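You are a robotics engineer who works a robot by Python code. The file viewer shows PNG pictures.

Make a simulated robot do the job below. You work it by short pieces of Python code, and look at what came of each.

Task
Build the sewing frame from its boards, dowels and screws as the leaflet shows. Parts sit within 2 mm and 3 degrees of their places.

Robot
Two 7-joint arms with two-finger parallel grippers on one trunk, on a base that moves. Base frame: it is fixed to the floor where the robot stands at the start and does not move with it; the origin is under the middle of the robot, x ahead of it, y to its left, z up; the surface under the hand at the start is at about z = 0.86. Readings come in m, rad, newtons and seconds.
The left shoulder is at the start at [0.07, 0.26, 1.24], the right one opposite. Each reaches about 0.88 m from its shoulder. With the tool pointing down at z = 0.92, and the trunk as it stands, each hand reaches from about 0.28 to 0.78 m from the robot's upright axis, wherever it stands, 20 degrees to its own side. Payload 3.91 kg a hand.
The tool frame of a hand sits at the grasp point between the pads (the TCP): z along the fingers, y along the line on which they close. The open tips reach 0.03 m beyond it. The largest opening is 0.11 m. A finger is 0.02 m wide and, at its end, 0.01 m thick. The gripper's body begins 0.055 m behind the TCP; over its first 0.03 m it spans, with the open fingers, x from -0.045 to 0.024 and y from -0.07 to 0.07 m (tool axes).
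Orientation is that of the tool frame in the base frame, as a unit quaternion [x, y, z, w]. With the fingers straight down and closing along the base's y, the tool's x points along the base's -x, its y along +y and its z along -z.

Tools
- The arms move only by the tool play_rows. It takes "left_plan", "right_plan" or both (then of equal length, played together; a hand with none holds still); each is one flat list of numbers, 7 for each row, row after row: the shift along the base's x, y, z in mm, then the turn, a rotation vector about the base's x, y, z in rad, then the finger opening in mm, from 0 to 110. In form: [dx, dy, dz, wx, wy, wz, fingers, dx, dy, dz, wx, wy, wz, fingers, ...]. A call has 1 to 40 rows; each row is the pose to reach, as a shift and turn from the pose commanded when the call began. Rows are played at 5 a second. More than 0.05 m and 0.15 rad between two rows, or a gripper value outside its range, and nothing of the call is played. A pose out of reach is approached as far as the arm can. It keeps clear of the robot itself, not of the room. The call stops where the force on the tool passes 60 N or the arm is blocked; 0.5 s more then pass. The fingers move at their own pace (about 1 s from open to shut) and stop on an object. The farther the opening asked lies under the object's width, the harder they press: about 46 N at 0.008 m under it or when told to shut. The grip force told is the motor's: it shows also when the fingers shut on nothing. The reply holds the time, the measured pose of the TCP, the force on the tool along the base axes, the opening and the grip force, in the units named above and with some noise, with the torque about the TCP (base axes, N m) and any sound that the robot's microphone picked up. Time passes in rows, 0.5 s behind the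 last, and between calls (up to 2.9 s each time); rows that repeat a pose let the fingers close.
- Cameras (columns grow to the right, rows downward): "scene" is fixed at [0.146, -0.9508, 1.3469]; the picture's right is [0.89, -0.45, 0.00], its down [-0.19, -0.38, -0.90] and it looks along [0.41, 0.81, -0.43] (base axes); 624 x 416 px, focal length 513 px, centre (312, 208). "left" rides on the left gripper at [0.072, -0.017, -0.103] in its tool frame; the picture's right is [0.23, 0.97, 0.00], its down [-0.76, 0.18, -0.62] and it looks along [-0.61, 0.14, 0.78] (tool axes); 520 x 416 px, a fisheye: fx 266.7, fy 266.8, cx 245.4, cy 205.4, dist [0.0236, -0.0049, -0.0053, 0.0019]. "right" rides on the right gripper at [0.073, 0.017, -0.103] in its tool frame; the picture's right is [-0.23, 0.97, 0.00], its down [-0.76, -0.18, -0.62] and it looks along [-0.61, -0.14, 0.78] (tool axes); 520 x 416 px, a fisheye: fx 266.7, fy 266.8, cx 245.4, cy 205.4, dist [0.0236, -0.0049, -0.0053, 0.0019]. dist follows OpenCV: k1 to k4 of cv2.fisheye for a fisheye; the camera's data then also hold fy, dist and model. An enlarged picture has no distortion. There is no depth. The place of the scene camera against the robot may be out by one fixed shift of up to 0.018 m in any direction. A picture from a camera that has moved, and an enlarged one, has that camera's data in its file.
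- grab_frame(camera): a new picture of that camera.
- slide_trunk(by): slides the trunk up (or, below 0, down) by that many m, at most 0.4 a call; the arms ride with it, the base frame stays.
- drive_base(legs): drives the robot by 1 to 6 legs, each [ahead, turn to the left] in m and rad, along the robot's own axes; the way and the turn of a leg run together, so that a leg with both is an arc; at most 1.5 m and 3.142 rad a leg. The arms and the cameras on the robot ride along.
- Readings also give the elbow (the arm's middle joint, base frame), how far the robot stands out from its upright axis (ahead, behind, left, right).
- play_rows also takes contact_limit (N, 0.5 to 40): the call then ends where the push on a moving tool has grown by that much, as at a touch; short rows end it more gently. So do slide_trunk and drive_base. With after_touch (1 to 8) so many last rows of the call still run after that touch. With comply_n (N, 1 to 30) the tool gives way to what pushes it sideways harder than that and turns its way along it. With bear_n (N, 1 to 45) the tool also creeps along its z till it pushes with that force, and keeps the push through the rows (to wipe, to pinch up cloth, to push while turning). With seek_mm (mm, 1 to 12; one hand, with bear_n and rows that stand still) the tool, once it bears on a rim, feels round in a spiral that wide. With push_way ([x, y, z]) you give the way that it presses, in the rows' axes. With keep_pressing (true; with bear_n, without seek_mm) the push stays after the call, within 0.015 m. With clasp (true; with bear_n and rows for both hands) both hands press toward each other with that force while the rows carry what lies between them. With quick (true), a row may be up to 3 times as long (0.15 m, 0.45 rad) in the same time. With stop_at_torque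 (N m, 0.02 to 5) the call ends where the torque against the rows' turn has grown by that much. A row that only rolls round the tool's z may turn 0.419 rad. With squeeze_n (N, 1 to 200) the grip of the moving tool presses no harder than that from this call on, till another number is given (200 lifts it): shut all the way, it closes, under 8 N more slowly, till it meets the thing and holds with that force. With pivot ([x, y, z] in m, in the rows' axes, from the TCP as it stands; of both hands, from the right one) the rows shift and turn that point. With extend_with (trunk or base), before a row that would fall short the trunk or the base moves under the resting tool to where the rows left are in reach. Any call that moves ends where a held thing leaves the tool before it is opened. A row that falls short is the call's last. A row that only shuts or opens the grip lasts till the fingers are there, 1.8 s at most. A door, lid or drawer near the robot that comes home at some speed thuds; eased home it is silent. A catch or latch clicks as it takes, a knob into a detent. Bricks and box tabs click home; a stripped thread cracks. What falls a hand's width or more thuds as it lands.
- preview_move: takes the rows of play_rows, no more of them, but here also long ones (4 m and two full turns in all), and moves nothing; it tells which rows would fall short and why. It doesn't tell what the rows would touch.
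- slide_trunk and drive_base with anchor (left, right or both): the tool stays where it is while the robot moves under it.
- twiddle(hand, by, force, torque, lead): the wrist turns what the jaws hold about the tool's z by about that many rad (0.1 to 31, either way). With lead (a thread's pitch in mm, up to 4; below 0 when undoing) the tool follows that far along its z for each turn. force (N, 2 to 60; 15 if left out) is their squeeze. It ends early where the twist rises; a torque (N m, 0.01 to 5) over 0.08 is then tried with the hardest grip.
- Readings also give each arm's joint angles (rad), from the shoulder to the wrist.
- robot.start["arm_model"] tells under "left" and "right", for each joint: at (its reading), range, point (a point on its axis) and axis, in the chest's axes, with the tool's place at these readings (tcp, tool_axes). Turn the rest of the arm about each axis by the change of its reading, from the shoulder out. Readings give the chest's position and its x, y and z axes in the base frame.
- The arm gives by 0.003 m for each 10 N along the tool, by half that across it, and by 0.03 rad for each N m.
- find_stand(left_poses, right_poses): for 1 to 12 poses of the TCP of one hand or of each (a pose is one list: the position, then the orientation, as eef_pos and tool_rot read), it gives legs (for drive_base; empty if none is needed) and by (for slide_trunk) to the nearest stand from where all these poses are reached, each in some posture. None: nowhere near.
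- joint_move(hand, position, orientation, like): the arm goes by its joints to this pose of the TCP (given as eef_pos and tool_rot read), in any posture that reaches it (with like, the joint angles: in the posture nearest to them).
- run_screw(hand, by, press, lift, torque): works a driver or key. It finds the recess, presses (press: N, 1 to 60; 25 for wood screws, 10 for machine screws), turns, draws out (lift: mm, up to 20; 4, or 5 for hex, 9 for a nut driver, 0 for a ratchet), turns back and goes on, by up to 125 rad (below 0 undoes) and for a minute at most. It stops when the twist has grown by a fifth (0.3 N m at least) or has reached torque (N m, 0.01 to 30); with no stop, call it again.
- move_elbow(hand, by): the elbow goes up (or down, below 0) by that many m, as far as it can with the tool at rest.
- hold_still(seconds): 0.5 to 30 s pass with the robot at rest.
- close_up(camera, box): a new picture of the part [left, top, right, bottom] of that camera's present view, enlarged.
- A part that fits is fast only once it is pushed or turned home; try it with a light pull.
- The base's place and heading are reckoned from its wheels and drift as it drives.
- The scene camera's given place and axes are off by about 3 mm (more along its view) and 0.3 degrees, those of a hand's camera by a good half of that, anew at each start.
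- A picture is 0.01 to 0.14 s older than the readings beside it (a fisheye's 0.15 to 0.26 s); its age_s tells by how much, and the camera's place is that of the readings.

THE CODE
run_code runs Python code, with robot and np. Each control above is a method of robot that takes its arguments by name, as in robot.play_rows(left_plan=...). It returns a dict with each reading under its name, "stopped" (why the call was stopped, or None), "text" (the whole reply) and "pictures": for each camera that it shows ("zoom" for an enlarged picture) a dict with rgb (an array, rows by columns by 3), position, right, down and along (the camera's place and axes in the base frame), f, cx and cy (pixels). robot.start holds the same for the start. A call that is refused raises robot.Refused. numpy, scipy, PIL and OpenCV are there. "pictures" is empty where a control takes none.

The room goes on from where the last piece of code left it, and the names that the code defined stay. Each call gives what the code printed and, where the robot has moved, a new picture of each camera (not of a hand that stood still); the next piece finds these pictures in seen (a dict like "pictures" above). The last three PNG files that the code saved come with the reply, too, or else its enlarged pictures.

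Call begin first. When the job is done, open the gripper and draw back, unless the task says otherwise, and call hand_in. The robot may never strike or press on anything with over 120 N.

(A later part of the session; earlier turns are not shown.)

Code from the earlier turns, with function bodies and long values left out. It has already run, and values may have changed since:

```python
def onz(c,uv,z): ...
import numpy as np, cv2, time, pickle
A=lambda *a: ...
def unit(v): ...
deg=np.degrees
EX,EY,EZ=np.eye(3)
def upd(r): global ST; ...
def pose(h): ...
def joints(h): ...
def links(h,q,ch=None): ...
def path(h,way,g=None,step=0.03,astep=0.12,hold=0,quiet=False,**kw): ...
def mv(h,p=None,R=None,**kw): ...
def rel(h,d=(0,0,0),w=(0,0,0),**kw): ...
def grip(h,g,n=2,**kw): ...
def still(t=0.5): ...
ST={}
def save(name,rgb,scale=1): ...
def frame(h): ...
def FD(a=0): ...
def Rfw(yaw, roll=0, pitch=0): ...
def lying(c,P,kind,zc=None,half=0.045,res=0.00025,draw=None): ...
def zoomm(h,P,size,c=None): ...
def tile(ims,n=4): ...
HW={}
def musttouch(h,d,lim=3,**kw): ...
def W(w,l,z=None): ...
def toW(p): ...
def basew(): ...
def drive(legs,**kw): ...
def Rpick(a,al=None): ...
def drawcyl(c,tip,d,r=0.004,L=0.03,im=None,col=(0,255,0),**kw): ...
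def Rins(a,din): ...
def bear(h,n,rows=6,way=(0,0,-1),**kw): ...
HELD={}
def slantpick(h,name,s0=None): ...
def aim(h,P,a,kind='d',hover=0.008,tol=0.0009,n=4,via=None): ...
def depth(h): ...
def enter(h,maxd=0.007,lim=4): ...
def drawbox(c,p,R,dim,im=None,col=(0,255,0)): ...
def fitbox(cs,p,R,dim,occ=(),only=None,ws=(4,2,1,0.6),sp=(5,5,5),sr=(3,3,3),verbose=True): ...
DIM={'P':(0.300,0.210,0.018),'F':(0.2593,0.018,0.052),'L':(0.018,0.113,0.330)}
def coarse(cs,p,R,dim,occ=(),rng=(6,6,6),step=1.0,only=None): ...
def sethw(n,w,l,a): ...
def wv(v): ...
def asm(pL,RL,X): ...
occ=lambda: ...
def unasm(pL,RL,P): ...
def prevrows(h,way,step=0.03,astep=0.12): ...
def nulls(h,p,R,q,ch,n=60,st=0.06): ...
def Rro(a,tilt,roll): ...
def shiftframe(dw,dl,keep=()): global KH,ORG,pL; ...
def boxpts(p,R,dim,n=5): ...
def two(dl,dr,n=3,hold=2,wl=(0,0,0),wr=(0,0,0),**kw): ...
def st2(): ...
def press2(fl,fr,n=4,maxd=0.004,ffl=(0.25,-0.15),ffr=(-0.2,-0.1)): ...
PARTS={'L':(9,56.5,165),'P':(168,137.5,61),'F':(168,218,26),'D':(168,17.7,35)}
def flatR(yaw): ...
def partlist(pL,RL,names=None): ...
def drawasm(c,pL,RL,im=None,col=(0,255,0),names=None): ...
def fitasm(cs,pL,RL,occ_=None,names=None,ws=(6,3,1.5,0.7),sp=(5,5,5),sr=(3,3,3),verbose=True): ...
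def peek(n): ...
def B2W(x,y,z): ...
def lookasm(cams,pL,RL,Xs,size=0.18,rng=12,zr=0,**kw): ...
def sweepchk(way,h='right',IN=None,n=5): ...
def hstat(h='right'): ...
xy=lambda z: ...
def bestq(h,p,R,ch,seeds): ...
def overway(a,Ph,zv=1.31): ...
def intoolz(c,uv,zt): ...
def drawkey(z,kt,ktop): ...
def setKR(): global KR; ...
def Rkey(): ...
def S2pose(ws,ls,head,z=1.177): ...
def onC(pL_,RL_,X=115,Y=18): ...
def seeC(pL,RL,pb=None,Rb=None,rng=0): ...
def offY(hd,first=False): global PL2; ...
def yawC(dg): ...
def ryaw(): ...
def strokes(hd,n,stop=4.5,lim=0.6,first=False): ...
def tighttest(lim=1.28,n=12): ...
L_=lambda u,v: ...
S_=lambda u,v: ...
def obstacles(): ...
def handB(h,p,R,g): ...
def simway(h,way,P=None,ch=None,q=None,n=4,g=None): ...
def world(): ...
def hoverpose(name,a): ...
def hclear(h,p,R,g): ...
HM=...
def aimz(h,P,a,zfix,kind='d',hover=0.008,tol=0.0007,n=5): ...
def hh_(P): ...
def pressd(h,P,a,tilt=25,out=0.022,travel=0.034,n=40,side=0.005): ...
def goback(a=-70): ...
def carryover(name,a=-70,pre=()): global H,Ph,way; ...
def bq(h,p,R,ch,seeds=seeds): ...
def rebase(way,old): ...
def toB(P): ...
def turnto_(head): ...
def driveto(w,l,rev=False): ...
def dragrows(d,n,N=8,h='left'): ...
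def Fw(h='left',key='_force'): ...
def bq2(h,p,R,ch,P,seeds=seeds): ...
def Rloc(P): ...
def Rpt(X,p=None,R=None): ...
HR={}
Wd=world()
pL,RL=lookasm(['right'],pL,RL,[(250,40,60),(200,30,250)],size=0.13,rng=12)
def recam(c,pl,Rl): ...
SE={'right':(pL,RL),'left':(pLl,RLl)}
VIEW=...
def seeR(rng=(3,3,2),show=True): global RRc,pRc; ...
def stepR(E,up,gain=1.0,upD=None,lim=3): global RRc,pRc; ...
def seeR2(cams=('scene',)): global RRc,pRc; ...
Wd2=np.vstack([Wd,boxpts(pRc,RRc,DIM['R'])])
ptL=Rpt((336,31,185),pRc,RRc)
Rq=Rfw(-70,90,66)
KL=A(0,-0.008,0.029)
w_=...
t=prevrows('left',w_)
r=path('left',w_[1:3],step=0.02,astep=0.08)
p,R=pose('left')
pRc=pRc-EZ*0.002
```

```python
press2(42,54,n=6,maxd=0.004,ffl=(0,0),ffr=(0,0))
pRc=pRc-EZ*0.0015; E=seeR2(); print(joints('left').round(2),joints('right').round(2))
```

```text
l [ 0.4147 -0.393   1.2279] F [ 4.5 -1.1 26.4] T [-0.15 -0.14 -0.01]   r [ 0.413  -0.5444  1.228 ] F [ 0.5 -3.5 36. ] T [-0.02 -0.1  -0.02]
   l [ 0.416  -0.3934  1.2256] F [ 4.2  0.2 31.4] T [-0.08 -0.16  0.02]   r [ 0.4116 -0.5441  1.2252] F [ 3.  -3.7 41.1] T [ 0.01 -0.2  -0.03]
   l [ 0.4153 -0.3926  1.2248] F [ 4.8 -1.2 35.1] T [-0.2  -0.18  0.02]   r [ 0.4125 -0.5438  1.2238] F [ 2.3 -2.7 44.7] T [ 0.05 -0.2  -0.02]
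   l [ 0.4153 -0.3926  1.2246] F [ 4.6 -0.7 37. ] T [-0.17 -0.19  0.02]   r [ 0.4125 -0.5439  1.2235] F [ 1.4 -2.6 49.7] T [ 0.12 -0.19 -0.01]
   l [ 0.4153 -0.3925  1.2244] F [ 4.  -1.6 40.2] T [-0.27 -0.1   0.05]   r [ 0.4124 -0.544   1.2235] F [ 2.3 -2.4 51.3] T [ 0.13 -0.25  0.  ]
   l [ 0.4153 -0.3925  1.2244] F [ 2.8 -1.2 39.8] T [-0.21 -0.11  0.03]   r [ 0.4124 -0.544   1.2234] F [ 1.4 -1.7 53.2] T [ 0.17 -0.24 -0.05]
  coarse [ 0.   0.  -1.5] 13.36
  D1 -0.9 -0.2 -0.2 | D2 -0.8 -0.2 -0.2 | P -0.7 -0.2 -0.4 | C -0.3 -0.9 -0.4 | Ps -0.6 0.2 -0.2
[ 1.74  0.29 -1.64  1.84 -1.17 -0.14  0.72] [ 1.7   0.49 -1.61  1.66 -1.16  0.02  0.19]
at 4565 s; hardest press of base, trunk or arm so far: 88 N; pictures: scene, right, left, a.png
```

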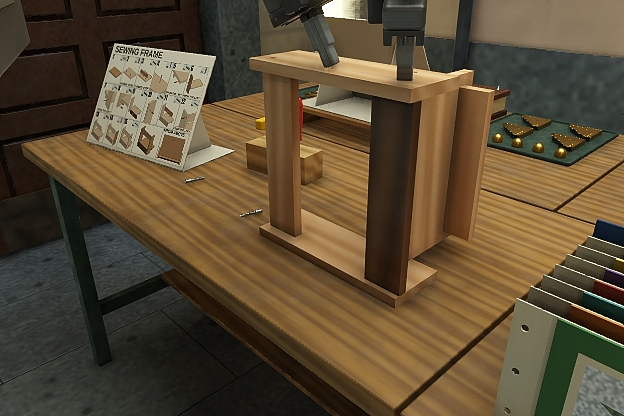

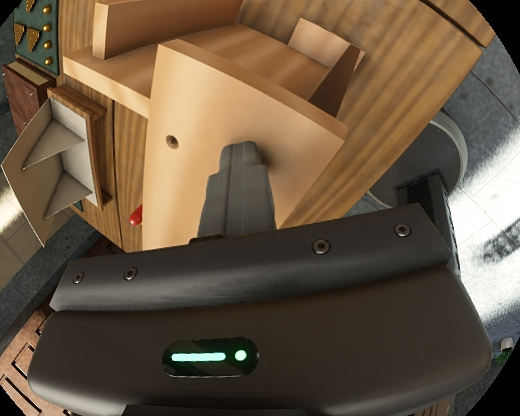

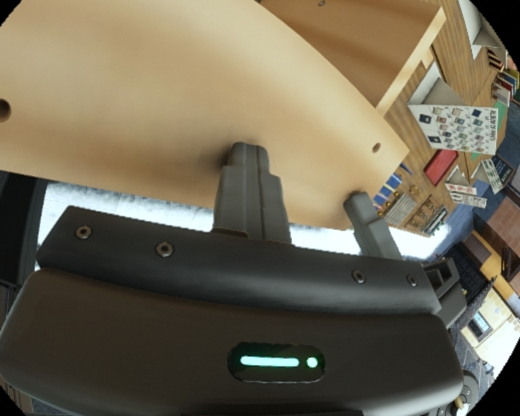

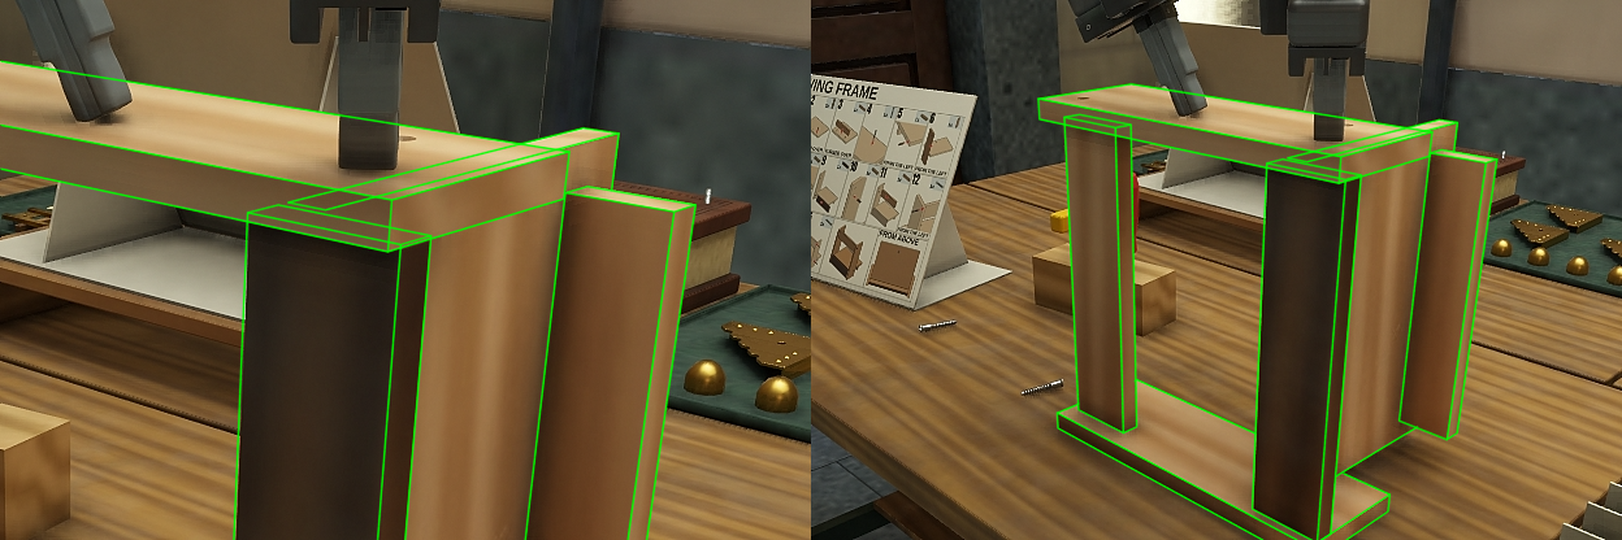

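```python
two(EZ*0.012,EZ*0.015,5,2); st2(); two(EZ*0.04,EZ*0.04,5,1); st2()
PARTS['R']=(327,56.5,165); Wd=world()
w_=[(W(0.42,-0.56,1.29),Rfw(35,-90,35)),(W(0.335,-0.57,1.27),Rfw(35,-90,5)),(W(0.32,-0.56,1.17),Rfw(28,-90,0))]
Rv=Rfw(12,-90,0); w_.append((W(0.19,-0.61,1.178)-Rv@A(0.073,0.017,-0.103),Rv))
simway('right',w_,Wd); t=prevrows('right',w_); print(t); assert t.startswith('every')
r=path('right',w_); grip('right',100,2); still(0.8)
c=frame('right'); zs=[zoomm('right',asm(pL,RL,X),s,c) for X,s in (((318,15,35),0.05),((318,29,285),0.05))]
save('a.png',tile([z['rgb'] for z in zs],2),1.5)
```

```text
l [ 0.4157 -0.3929  1.2254] F [-3.6 -0.5 19.8] T [-0.09  0.07  0.  ]   r [ 0.4135 -0.5451  1.2253] F [-0.6  2.5 26.2] T [ 0.12 -0.05  0.  ]
   l [ 0.4189 -0.3941  1.2543] F [-3.6 -0.5 19.8] T [ 0.01 -0.   -0.02]   r [ 0.416  -0.549   1.2481] F [-0.6  2.5 26.2] T [-0.02  0.01  0.01]
   [ 0.42 -0.56  1.29] q [ 1.54  0.78 -1.4   1.89 -0.76 -0.06  0.07] err 0.000 arm 0.129 hand 0.027
   [ 0.335 -0.57   1.27 ] q [ 1.03  1.09 -1.32  2.15 -0.02 -0.04 -0.33] err 0.000 arm 0.130 hand 0.055
   [ 0.32 -0.56  1.17] q [ 0.72  1.   -1.39  2.08  0.33 -0.04 -0.65] err 0.000 arm 0.134 hand 0.028
   [ 0.276 -0.517  1.195] q [ 0.48  0.87 -1.36  2.4   0.7  -0.47 -1.12] err 0.000 arm 0.151 hand 0.045
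every row is in reach
at 4575 s; hardest press of base, trunk or arm so far: 88 N; pictures: scene, right, left, a.png
```

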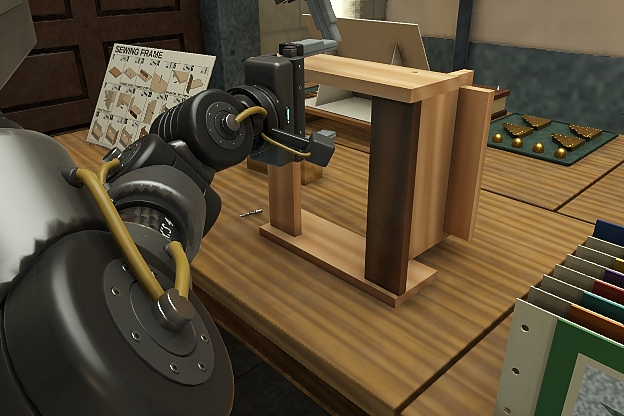

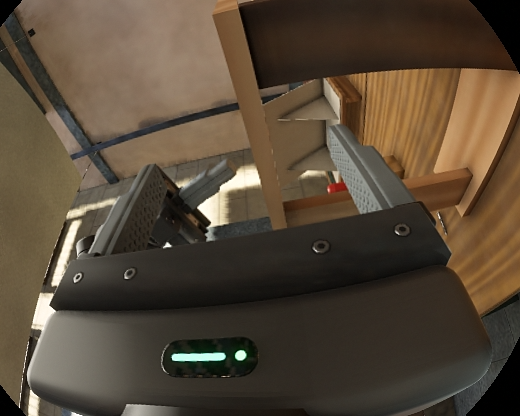

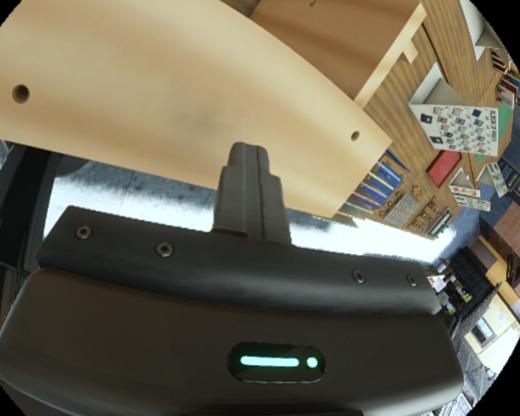

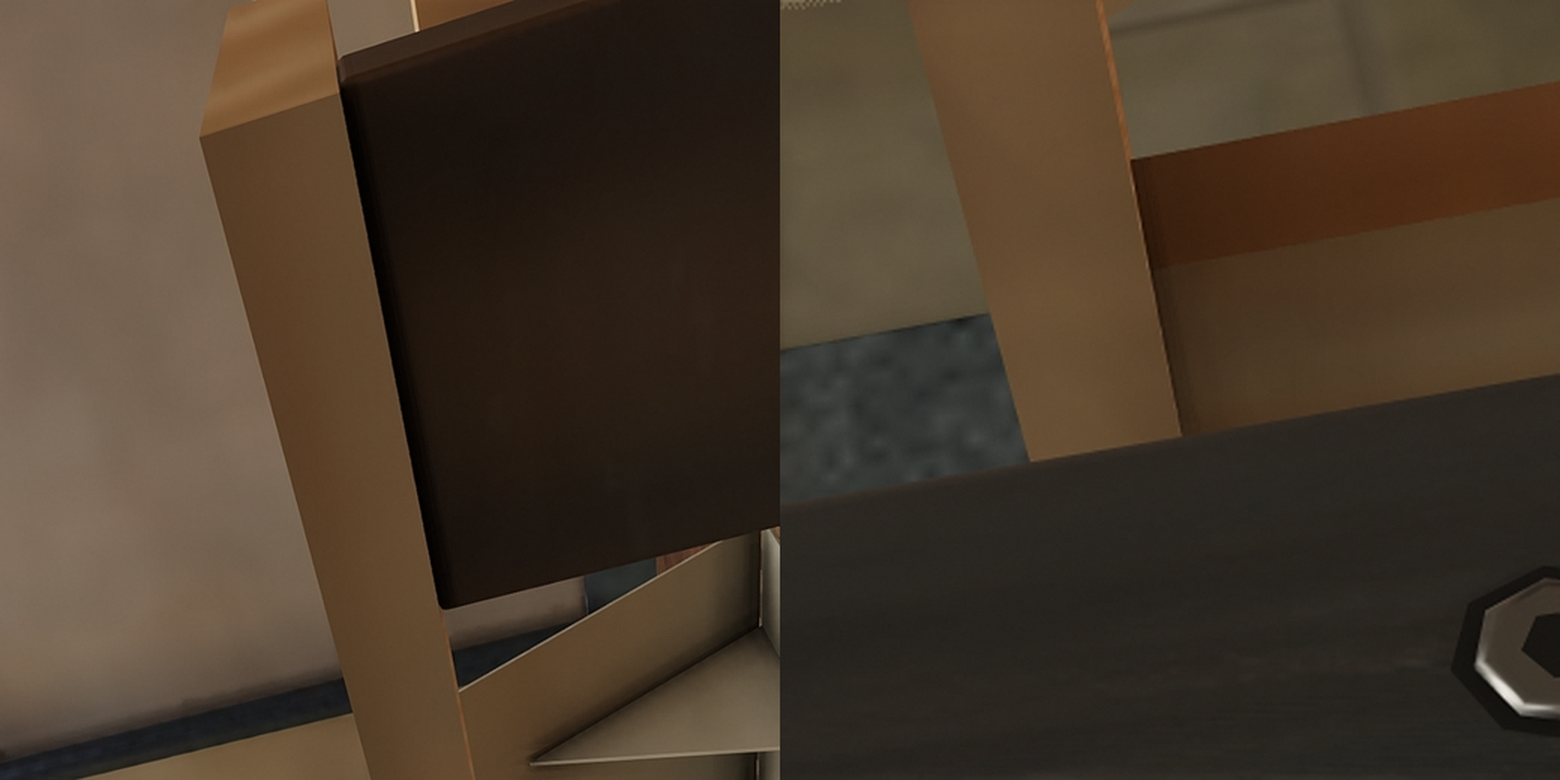

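```python
print(toW(A(ST['right_elbow'])).round(2))
bh=basew()[1]
w_=[(B2W(0.38,-0.2,1.05),Rfw(bh+20,-90,10))]; t=prevrows('right',w_); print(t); assert t.startswith('every'); path('right',w_,g=50)
ez=ST['right_elbow'][2]; r=upd(robot.move_elbow(hand='right',by=float(1.08-ez))); print(joints('right').round(2),toB(A(ST['right_elbow'])).round(2),ST['stands out'])
rel('left',EZ*0.06)
for n in ('pickv','placev','pickflat','putflat'): peek(n)
```

```text
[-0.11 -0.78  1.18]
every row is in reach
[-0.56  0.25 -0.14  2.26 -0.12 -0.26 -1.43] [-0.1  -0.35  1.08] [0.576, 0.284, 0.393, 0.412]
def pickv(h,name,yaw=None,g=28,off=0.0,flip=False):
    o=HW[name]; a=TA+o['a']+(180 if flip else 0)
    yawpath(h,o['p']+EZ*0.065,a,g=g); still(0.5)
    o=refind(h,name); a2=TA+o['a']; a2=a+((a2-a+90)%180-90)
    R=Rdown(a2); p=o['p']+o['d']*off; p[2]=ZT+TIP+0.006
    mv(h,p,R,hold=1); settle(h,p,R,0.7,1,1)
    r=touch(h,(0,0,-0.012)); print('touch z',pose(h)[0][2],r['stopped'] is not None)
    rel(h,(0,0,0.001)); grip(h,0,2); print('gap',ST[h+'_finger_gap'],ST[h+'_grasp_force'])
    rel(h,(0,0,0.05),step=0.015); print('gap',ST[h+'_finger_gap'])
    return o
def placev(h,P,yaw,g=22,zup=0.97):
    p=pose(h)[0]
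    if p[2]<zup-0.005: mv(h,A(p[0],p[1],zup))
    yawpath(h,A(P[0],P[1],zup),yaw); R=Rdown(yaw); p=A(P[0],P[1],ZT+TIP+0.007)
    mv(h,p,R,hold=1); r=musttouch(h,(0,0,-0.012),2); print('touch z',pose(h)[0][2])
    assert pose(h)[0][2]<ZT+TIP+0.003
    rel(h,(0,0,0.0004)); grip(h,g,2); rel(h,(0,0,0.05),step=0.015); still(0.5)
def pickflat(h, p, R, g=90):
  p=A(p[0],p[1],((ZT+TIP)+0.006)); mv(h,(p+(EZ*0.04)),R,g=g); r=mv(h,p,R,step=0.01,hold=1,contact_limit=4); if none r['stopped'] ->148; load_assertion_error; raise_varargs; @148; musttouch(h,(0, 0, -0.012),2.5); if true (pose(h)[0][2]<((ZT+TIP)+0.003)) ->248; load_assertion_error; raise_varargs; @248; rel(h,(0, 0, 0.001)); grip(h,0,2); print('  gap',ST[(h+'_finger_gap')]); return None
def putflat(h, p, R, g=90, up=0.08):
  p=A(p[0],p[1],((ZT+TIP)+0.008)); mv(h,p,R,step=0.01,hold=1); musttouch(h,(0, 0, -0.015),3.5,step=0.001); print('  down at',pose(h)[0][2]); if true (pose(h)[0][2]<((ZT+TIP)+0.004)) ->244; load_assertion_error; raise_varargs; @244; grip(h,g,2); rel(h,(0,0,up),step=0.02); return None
at 4580 s; hardest press of base, trunk or arm so far: 88 N; pictures: scene, right, left
```

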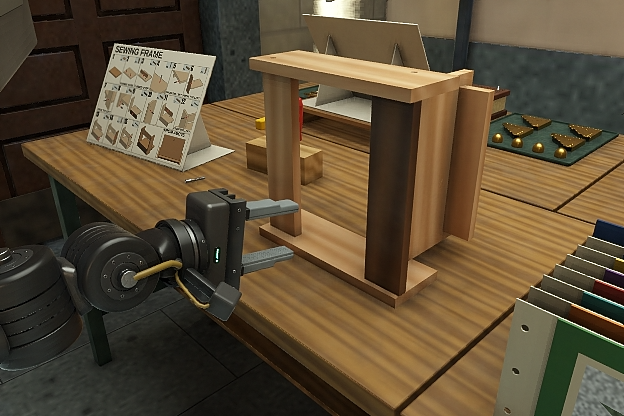

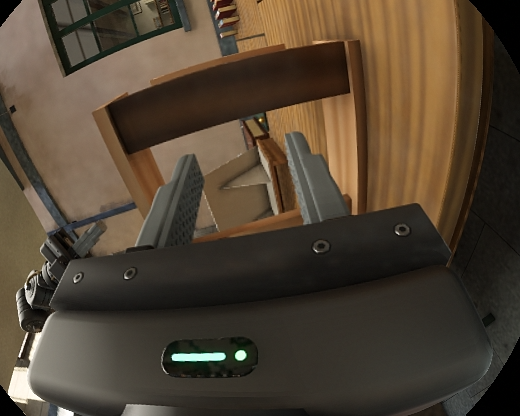

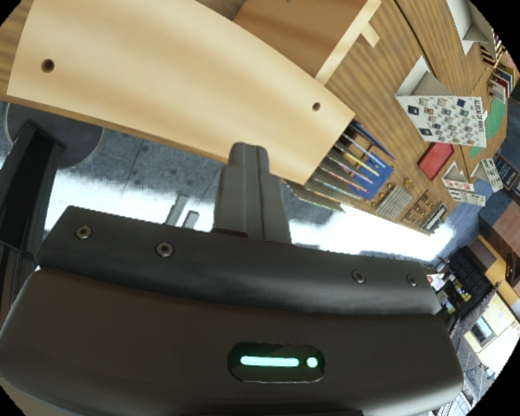

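```python
print(toW(pose('left')[0]).round(3))
drive([(-0.1,0)]); turnto_(30); drive([(-0.24,0)]); driveto(-0.1,-0.37)
if abs(basew()[1]+17)>2: turnto_(-17)
still(0.6); print(toW(pose('left')[0]).round(3),toW(pose('right')[0]).round(3))
pL0=pL.copy(); p2,R2=lookasm(['right','left'],pL,RL,[(250,40,165)],size=0.2,rng=14)
```

```text
[ 0.418 -0.393  1.317]
drive  (array([-0.1789, -0.1694]), -22.53, 1.4127)
drive  (array([-0.1771, -0.1718]), 31.5, 1.4112)
drive  (array([-0.3822, -0.2966]), 31.39, 1.4127)
drive  (array([-0.1016, -0.3764]), -16.63, 1.4107)
[ 0.418 -0.506  1.316] [ 0.199 -0.674  1.049]
  coarse [-0.6 -0.3  0. ]
  asm shift [-1.  -1.2 -0.2] turn [-0.25 -0.02  0.33] D:110/159 F:67/183 L:2/3 P:79/264 R:120/273 | L [ 0.4392 -0.4166  0.8705] X [-0.003  0.003  1.   ] Y [1.    0.018 0.003]
at 4593 s; hardest press of base, trunk or arm so far: 88 N; pictures: scene, right, left, a.png
```

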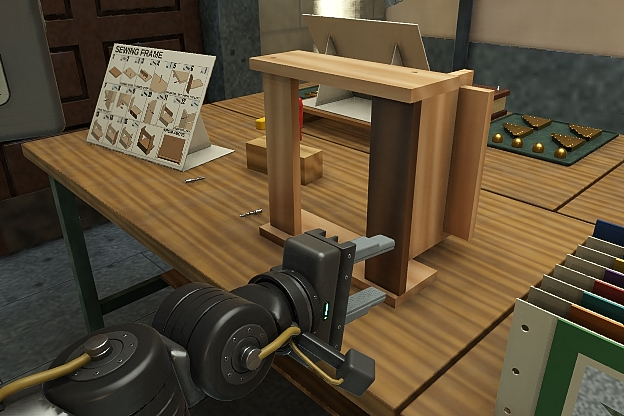

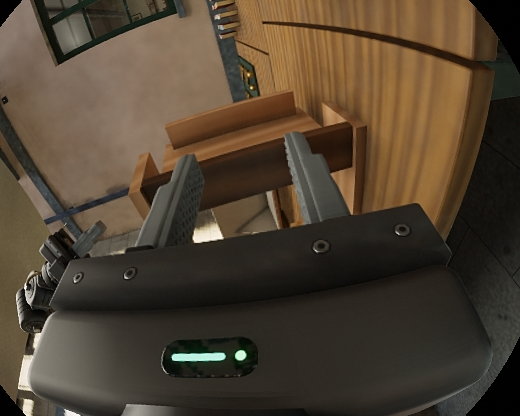

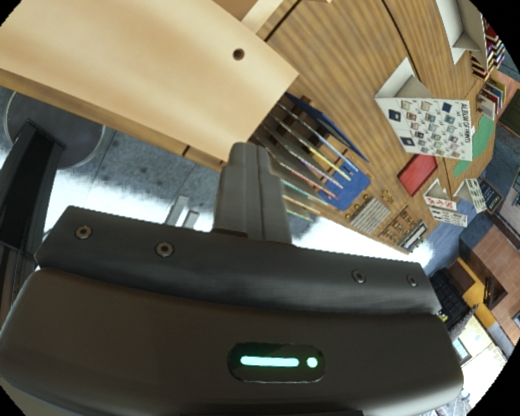

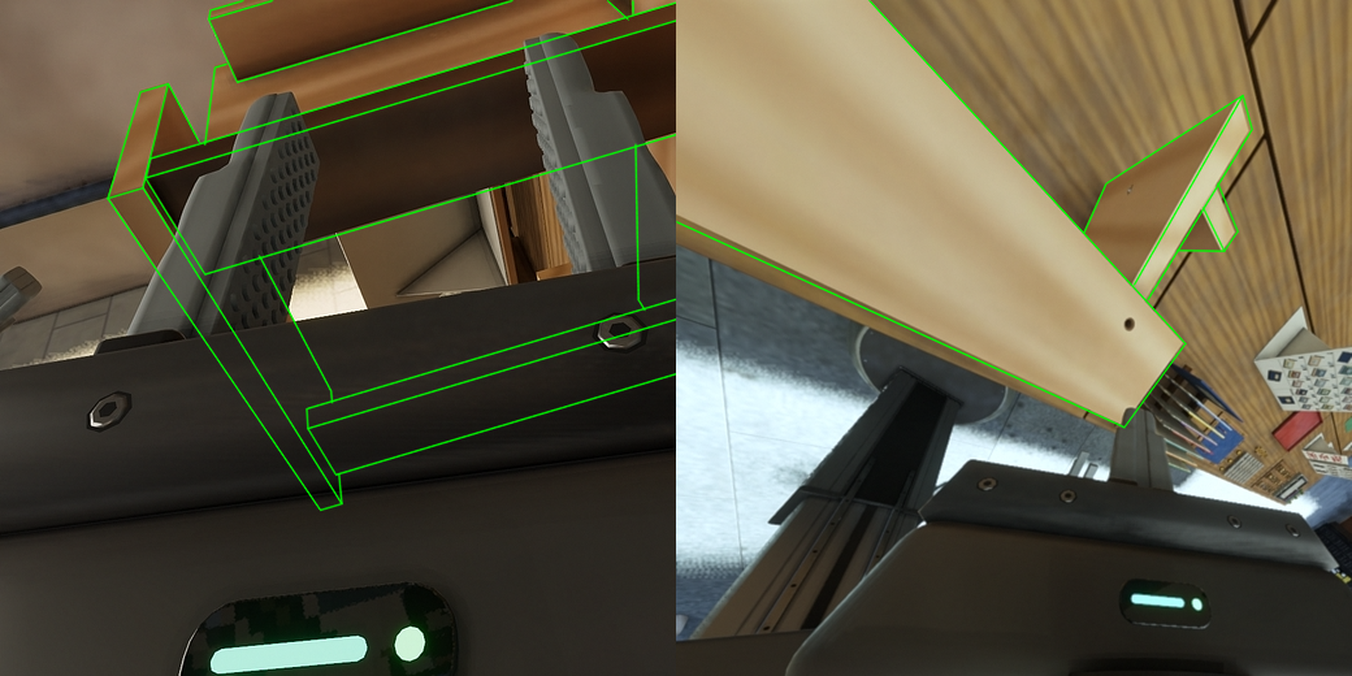

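```python
d=p2-W(0.445,-0.4203,0); shiftframe(d@FD(),d@FD(90)); pL,RL=p2,R2; pL[2]=0.868; RL=flatR(0.6); Wd=world()
WAY0=[(W(0.46,0.03,1.08),Rpick(-5)),(W(0.5,0.02,1.22),Rro(-15,48,150)),(W(0.52,-0.02,1.31),Rro(-30,45,100)),(W(0.53,-0.12,1.31),Rro(-45,42,50))]
w_=[(W(0.48,-0.25,1.33),Rfw(-50,90,55))]+WAY0[:3][::-1]
simway('left',w_,Wd); t=prevrows('left',w_,0.05,0.15); print(t); assert t.startswith('every')
r=path('left',w_,g=20); print(r['stopped'],joints('left').round(2))
r=upd(robot.move_elbow(hand='left',by=float(1.22-ST['left_elbow'][2]))); print(joints('left').round(2))
w_=[(W(0.38,0.02,1.0),Rpick(-10))]; simway('left',w_,Wd); t=prevrows('left',w_); print(t); assert t.startswith('every'); path('left',w_); still(0.6)
c=frame('left'); z1=zoomm('left',HW['s5']['p'],0.045,c); z2=zoomm('left',HW['s2']['p'],0.045,c); save('a.png',tile([z1['rgb'],z2['rgb']],2),1.3)
```

```text
[ 0.48 -0.25  1.33] q [ 1.99  1.03 -1.59  2.17 -1.22  0.03  0.63] err 0.000 arm 0.195 hand 0.090
   [ 0.52 -0.02  1.31] q [ 1.97  1.57 -1.62  2.02 -1.13 -0.02  0.07] err 0.000 arm 0.216 hand 0.109
   [0.5  0.02 1.22] q [ 1.82  1.72 -1.81  2.14 -0.8  -0.35 -0.76] err 0.000 arm 0.248 hand 0.172
   [0.46 0.03 1.08] q [ 1.58  1.67 -2.33  2.13  0.06 -0.64 -1.53] err 0.000 arm 0.216 hand 0.125
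every row is in reach
None [ 1.44  1.64 -2.22  2.12  0.1  -0.64 -1.53]
[ 1.71  1.67 -2.45  2.12  0.05 -0.64 -1.54]
   [0.38 0.02 1.  ] q [ 1.14  1.47 -2.54  2.09  0.83 -0.56 -1.85] err 0.000 arm 0.221 hand 0.130
every row is in reach
at 4603 s; hardest press of base, trunk or arm so far: 88 N; pictures: scene, left, a.png
```

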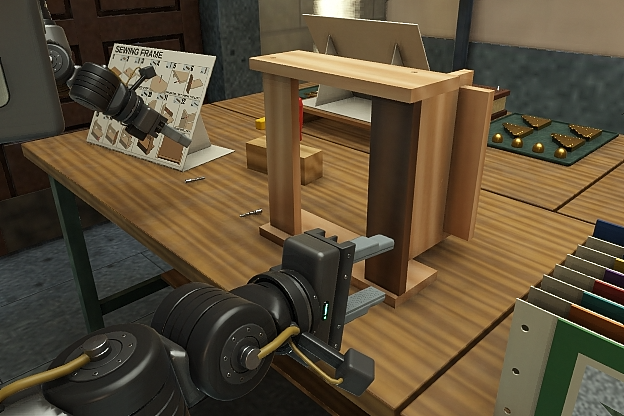

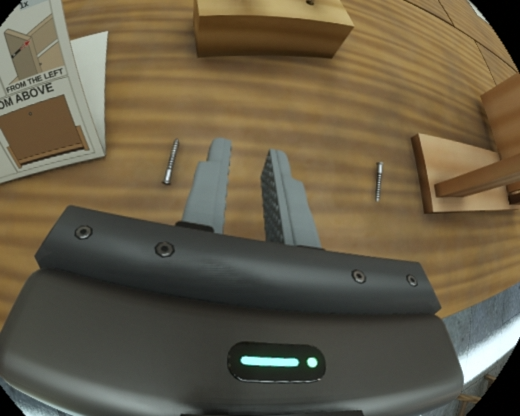

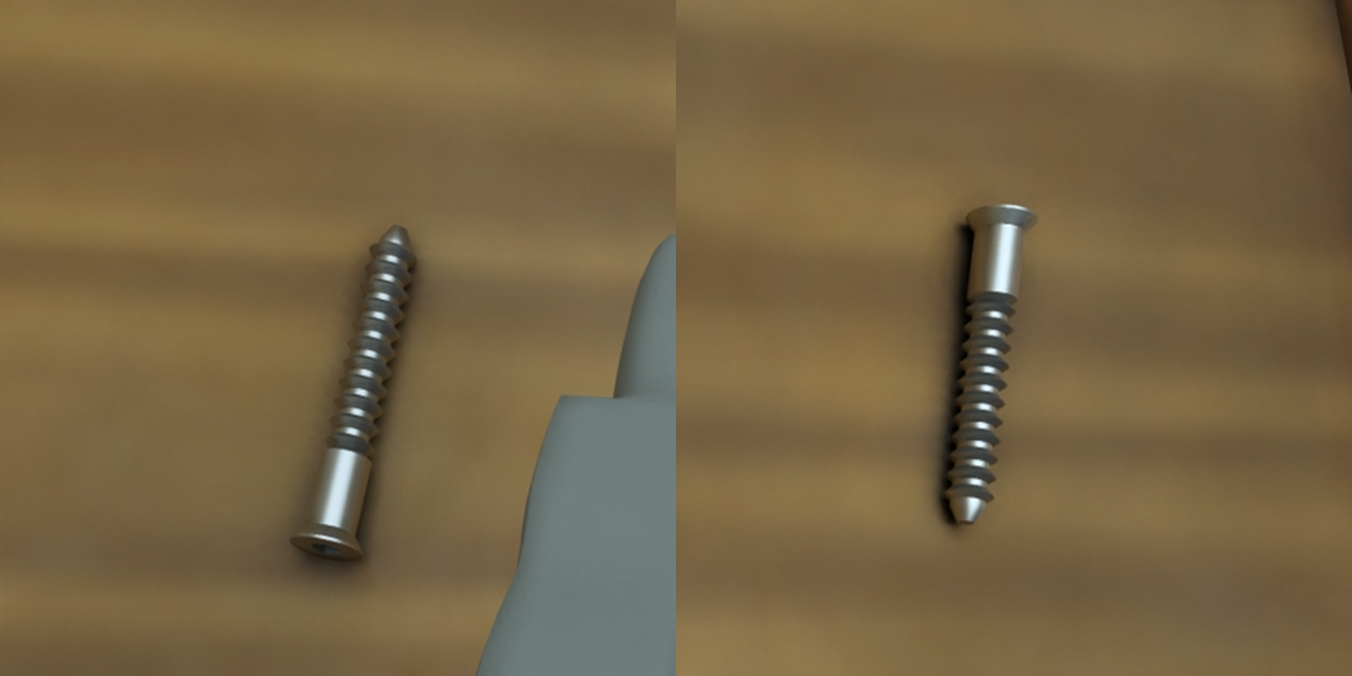

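```python
def setscrew(n,z,tip,head):
    t=onz(z,A(tip),0.8625); h_=onz(z,A(head),0.864); d=unit(A(*(t-h_)[:2],0)); p=toW((t+h_)/2)
    sethw(n,p[0],p[1],deg(np.arctan2(d@FD(90),d@FD()))); print(n,p.round(4),round(HW[n]['a'],1),'len',round(np.linalg.norm(t-h_)*1000,1))
setscrew('s5',z1,(398/1.3,228/1.3),(325/1.3,548/1.3)); setscrew('s2',z2,((965-676)/1.3,521/1.3),((1002-676)/1.3,212/1.3))
p,R=pose('left'); N=nulls('left',p,R,joints('left'),None,40,0.12)
for x in N[::3]: print(x.round(2),toW(links('left',x)[3]).round(2))
```

```text
s5 [0.4419 0.0697 0.8632] -10.2 len 50.0
s2 [ 0.426  -0.1741  0.8632] 166.1 len 51.1
[ 1.17  1.48 -2.57  2.1   0.83 -0.56 -1.85] [0.19 0.2  1.37]
[ 0.94  1.5  -2.3   2.1   0.79 -0.56 -1.86] [0.18 0.2  1.36]
[ 0.7   1.51 -2.03  2.1   0.76 -0.56 -1.87] [0.17 0.2  1.36]
[ 0.45  1.52 -1.77  2.1   0.74 -0.55 -1.87] [0.17 0.21 1.36]
[ 0.2   1.52 -1.51  2.1   0.73 -0.55 -1.88] [0.16 0.21 1.36]
[-0.04  1.51 -1.25  2.1   0.71 -0.55 -1.88] [0.16 0.21 1.36]
[-0.29  1.5  -0.99  2.1   0.69 -0.55 -1.89] [0.15 0.21 1.36]
[-0.53  1.49 -0.72  2.1   0.65 -0.54 -1.89] [0.14 0.21 1.35]
[-0.75  1.45 -0.45  2.1   0.6  -0.54 -1.91] [0.13 0.21 1.35]
[-0.92  1.37 -0.18  2.11  0.48 -0.53 -1.94] [0.1  0.22 1.34]
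[-0.96  1.2   0.04  2.11  0.26 -0.52 -1.99] [0.05 0.21 1.31]
[-0.9   1.01  0.2   2.11  0.02 -0.51 -2.05] [0.01 0.2  1.27]
[-0.82  0.83  0.35  2.11 -0.23 -0.52 -2.11] [-0.03  0.17  1.22]
[-0.72  0.65  0.49  2.11 -0.49 -0.53 -2.17] [-0.05  0.13  1.17]
at 4603 s; hardest press of base, trunk or arm so far: 88 N; pictures: none, as the robot has not moved
```

```python
r=upd(robot.move_elbow(hand='left',by=-0.13)); print(r['stopped'],joints('left').round(2),toW(A(ST['left_elbow'])).round(2))
ph,pp,R=hoverpose('s5',HW['s5']['a']); simway('left',[(ph,R),(pp,R)],Wd); t=prevrows('left',[(ph,R),(pp,R)]); print(t); assert t.startswith('every')
mv('left',ph,R,g=20); still(0.6); z=zoomm('left',HW['s5']['p'],0.04); o=HW['s5']; o2=lying(z,o['p'],'s',half=0.04); print(toW(o2['p']).round(4),o2['a'],o2['score'])
save('a.png',drawcyl(z,o['p']+o['d']*0.025,o['d'],0.0035,0.05),1.3)
```

```text
None [-0.7   1.47 -0.52  2.11  0.63 -0.54 -1.9 ] [0.14 0.21 1.35]
   [0.372 0.082 0.932] q [-0.67  1.33 -0.55  1.79  0.56 -0.28 -1.86] err 0.000 arm 0.200 hand 0.090
   [0.409 0.076 0.886] q [-0.44  1.16 -0.56  1.6   0.36 -0.21 -1.91] err 0.000 arm 0.148 hand 0.053
every row is in reach
[0.4427 0.0687 0.863 ] 168 0.22907449305057526
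at 4608 s; hardest press of base, trunk or arm so far: 88 N; pictures: scene, left, a.png
```

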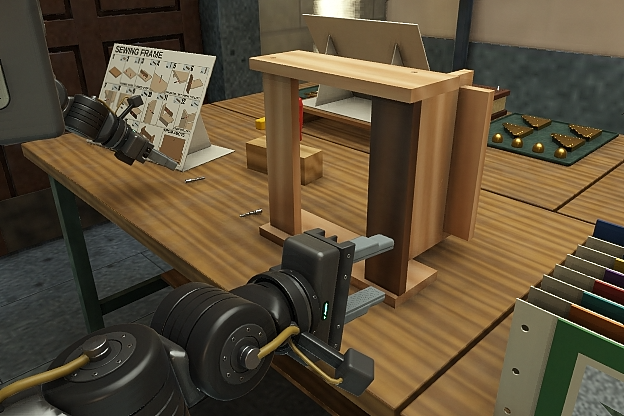

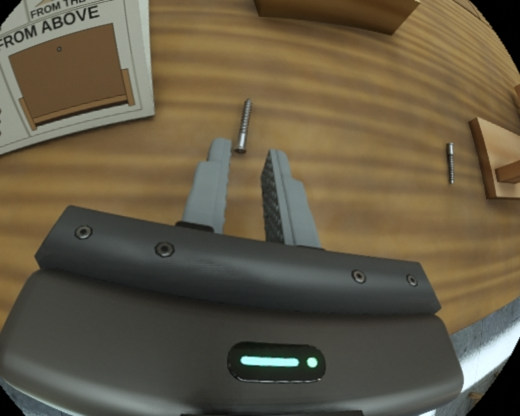

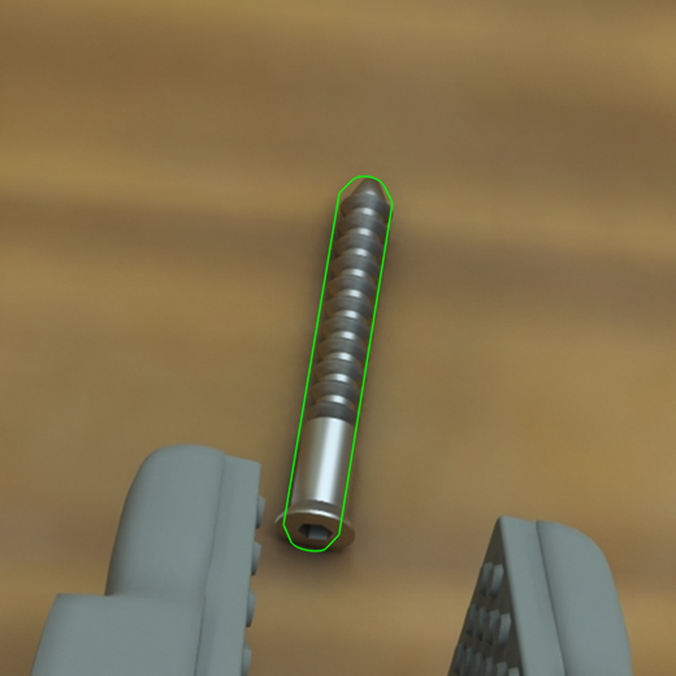

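```python
im=slantpick('left','s5'); save('a.png',im,1.3); print(HELD['left'],joints('left').round(2))
```

```text
kept old place
  off along 0.4 side 3.1
  kept old place
  off along -0.4 side -1.0
  corner z 0.8604 s 11.6
  gap 0.0054
{'name': 's5', 'd': array([0.6192, 0.    , 0.7852]), 'tip': array([0.016 , 0.    , 0.0561]), 'L': 0.05, 's': np.float64(0.01342918700615664)} [-0.56  1.36 -0.52  1.78  0.43 -0.31 -1.8 ]
at 4618 s; hardest press of base, trunk or arm so far: 88 N; pictures: scene, left, a.png
```

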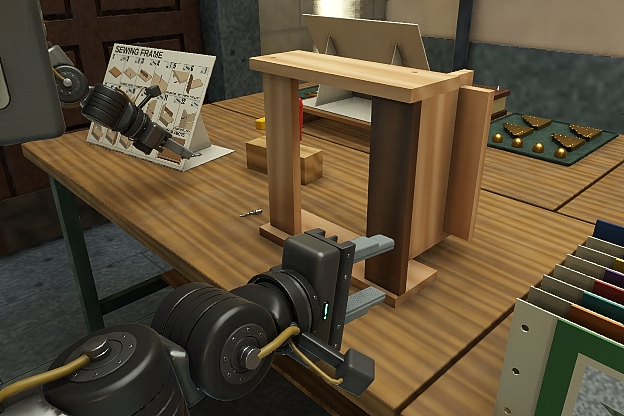

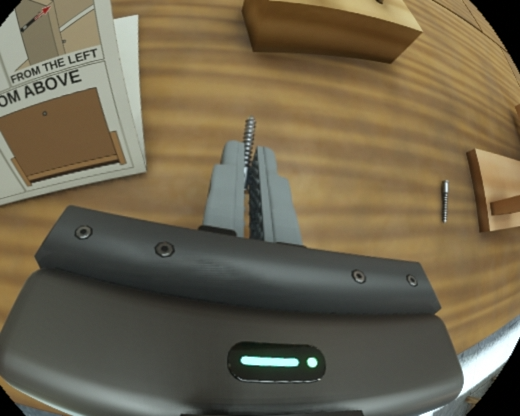

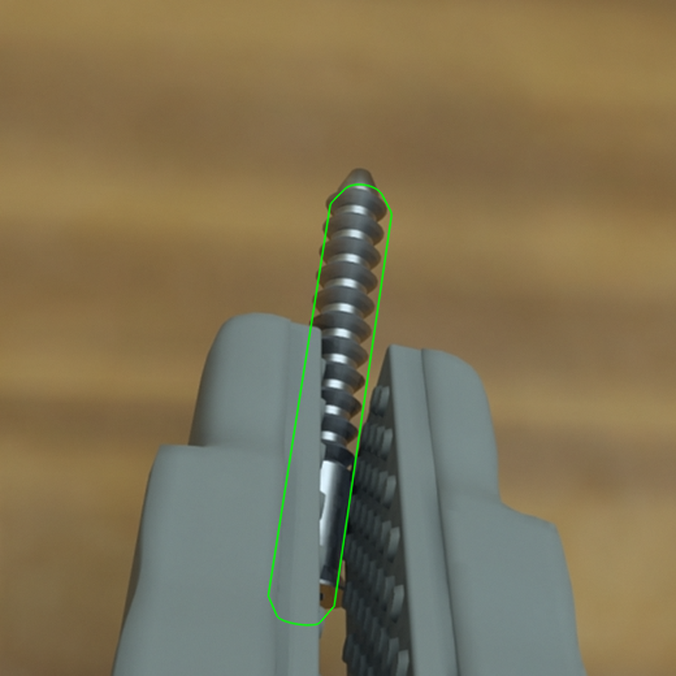

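```python
H=HELD['left']; H['tip']=H['tip']+H['d']*0.0023
HM['Ps']=(336,90.9,61); HM['Cs']=(336,29.2,302)
def overway(a,Ph,zv=1.34):
    R=Rins(a,H['d']); pe=Ph+EZ*0.05-R@H['tip']
    return [(W(0.45,-0.045,1.08),Rpick(-5)),(W(0.49,-0.06,1.22),Rro(-15,48,150)),(W(0.51,-0.10,zv),Rro(-30,45,100)),(W(0.52,-0.20,zv),Rro(-45,42,50)),(A([pe[0],pe[1],zv]),R),(pe,R)]
Ph=asm(pL,RL,HM['Ps']); way=overway(-60,Ph); WAY0=way[:4]
simway('left',way,Wd)
carryover('Ps',-60)
```

```text
[ 0.45  -0.045  1.08 ] q [-0.3   1.44 -0.38  2.26 -0.02 -0.9  -1.55] err 0.000 arm 0.174 hand 0.109
   [ 0.49 -0.06  1.22] q [-0.14  1.68  0.01  2.3  -0.73 -0.54 -0.47] err 0.000 arm 0.172 hand 0.129
   [ 0.51 -0.1   1.34] q [-0.15  1.95  0.25  2.18 -0.74 -0.05  0.41] err 0.000 arm 0.212 hand 0.154
   [ 0.52 -0.2   1.34] q [-0.47  2.17  0.48  2.11 -0.56  0.06  1.26] err 0.000 arm 0.223 hand 0.122
   [ 0.469 -0.505  1.34 ] q [-1.12  2.54  1.35  2.   -0.75 -0.08  2.25] err 0.052 arm 0.191 hand 0.110
   [ 0.469 -0.505  1.301] q [-1.12  2.54  1.22  2.03 -0.63 -0.13  2.23] err 0.056 arm 0.158 hand 0.076
[-0.29  1.43 -0.4   2.26  0.01 -0.89 -1.58] 1.3379
[-0.02  1.49 -0.72  2.27  0.07 -0.9  -1.56]
None [ 1.67  1.15 -1.16  2.07 -1.33 -0.04  1.15]
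   [ 0.469 -0.505  1.34 ] q [ 1.72  0.38 -1.24  1.81 -1.39 -0.2   2.23] err 0.000 arm 0.200 hand 0.110
   [ 0.469 -0.505  1.301] q [ 1.64  0.39 -1.27  1.84 -1.35 -0.27  2.21] err 0.000 arm 0.163 hand 0.076
None [ 1.78  0.41 -1.48  1.85 -1.17 -0.2   2.25]
at 4628 s; hardest press of base, trunk or arm so far: 88 N; pictures: scene, left
```

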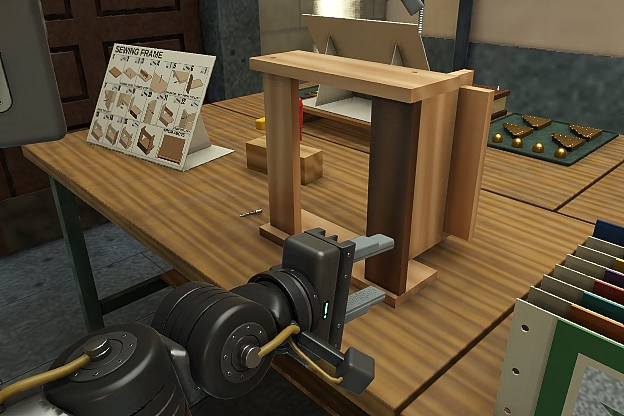

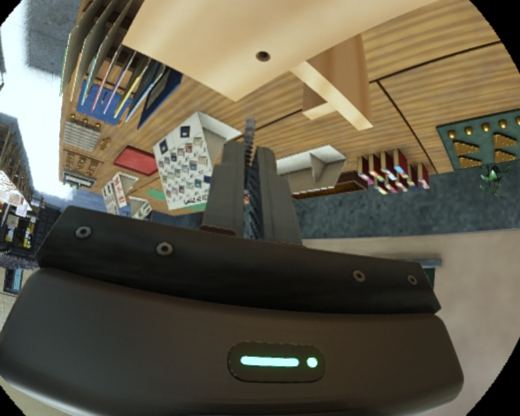

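```python
im=aim('left',Ph,-60,kind='c',tol=0.0006,n=6)
z=zoomm('scene',H['hole']+EZ*0.02,0.04); save('a.png',tile([im,z['rgb']],2),1.3)
```

```text
hole-tip [ -0.1   3.  -11.2] dia 10.65 sc 0.99 z 1.193
  hole-tip [ 0.5 -0.6 -8.8] dia 11.01 sc 0.99 z 1.1943
  hole-tip [ 0.  -0.3 -8.9] dia 10.74 sc 0.99 z 1.1932
at 4634 s; hardest press of base, trunk or arm so far: 88 N; pictures: scene, left, a.png
```

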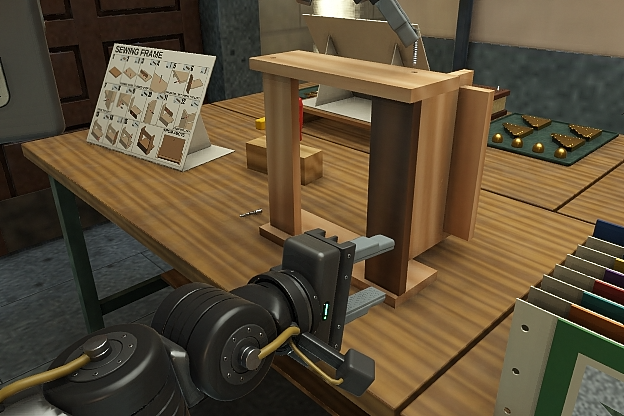

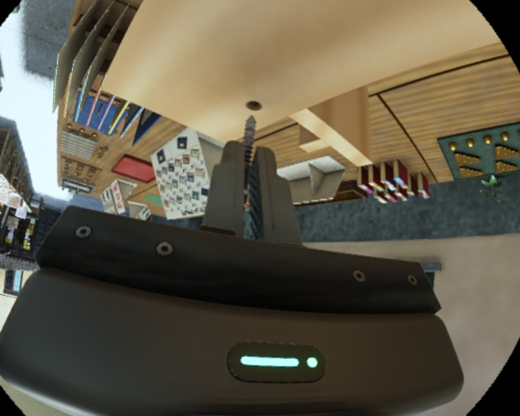

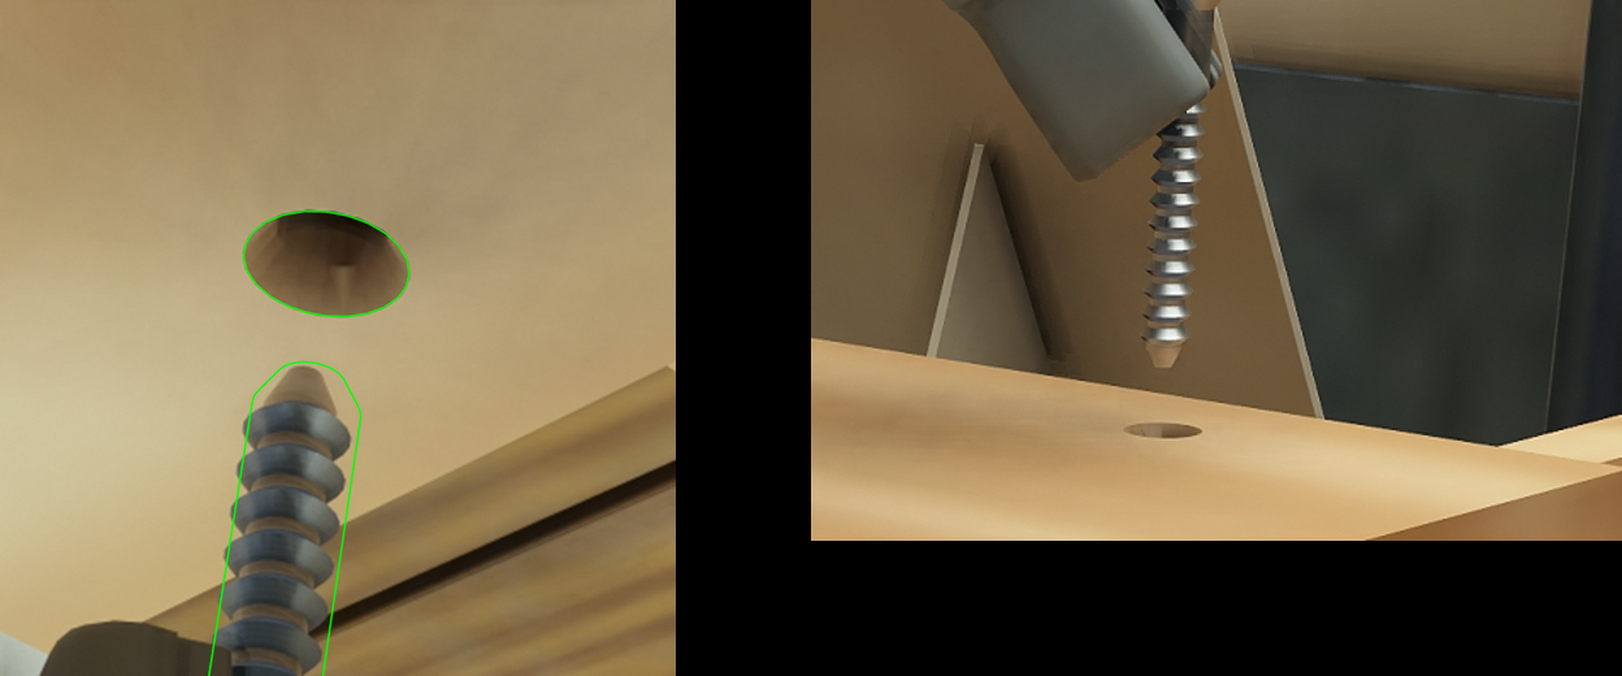

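```python
d=enter('left',0.023,3)
z=zoomm('scene',H['hole']+EZ*0.02,0.04); z2=zoomm('left',H['hole'],0.025); save('a.png',tile([z2['rgb'],z['rgb']],2),1.3)
```

```text
touch True depth 11.6 [1.12, -2.45, -1.44]
at 4639 s; hardest press of base, trunk or arm so far: 88 N; pictures: scene, left, a.png
```

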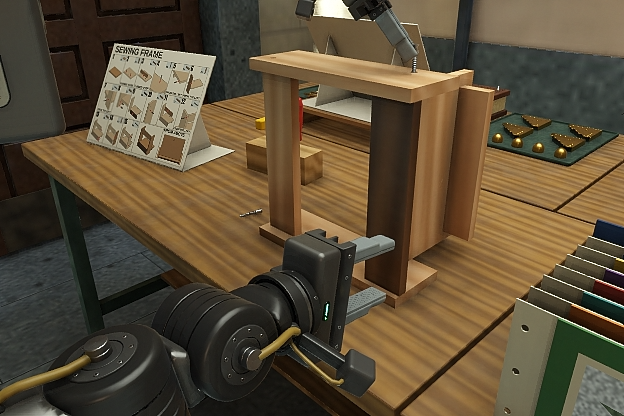

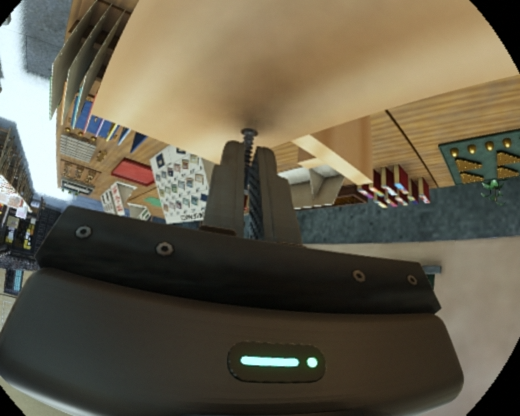

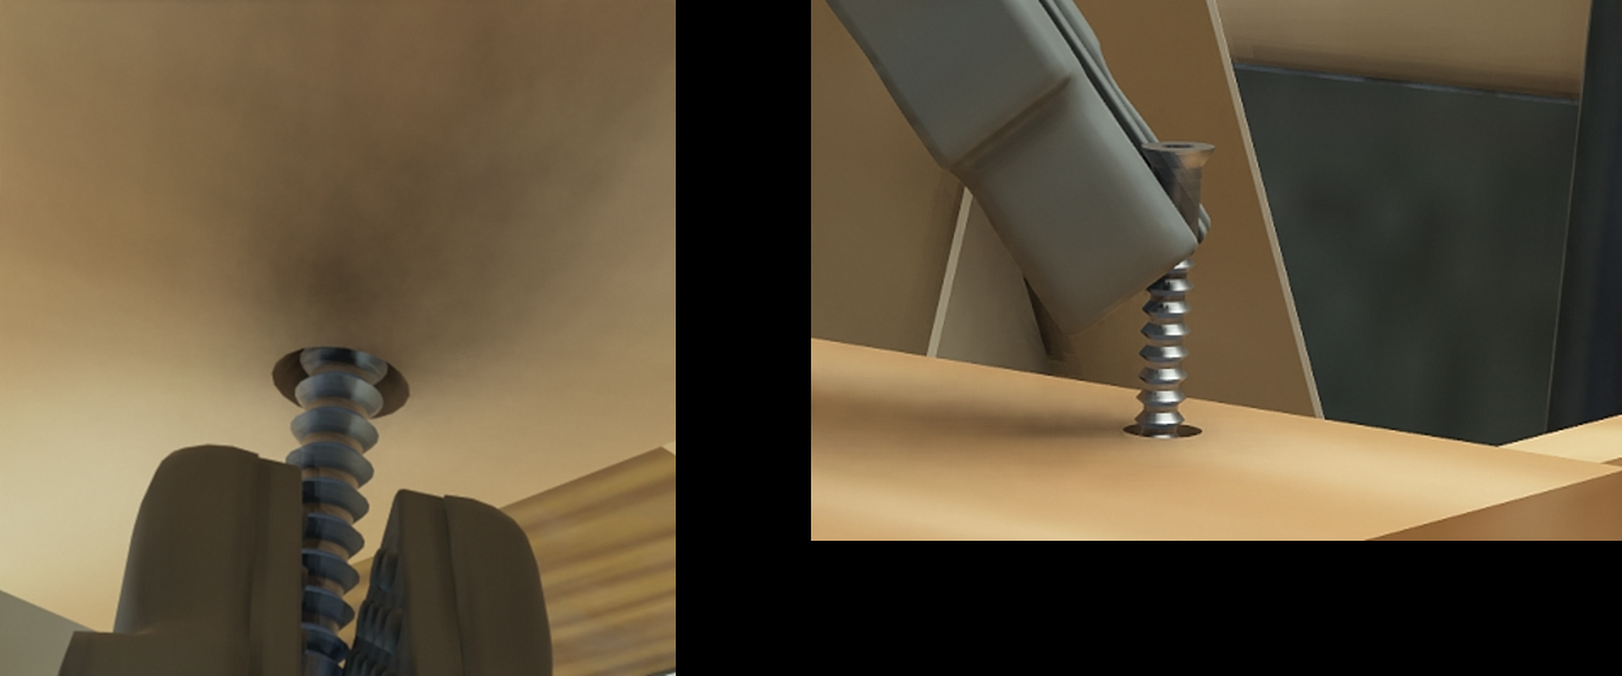

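```python
for i in range(4):
    d0=depth('left'); bear('left',4.5,10); print('depth %.1f'%depth('left'),Fw(key='_mean force'))
    if depth('left')>20.5 or depth('left')-d0<0.4: break
```

```text
depth 18.0 [ 0.3 -2.7  1.7]
depth 21.6 [ 0.2 -2.7  2.6]
at 4644 s; hardest press of base, trunk or arm so far: 88 N; pictures: scene, left
```

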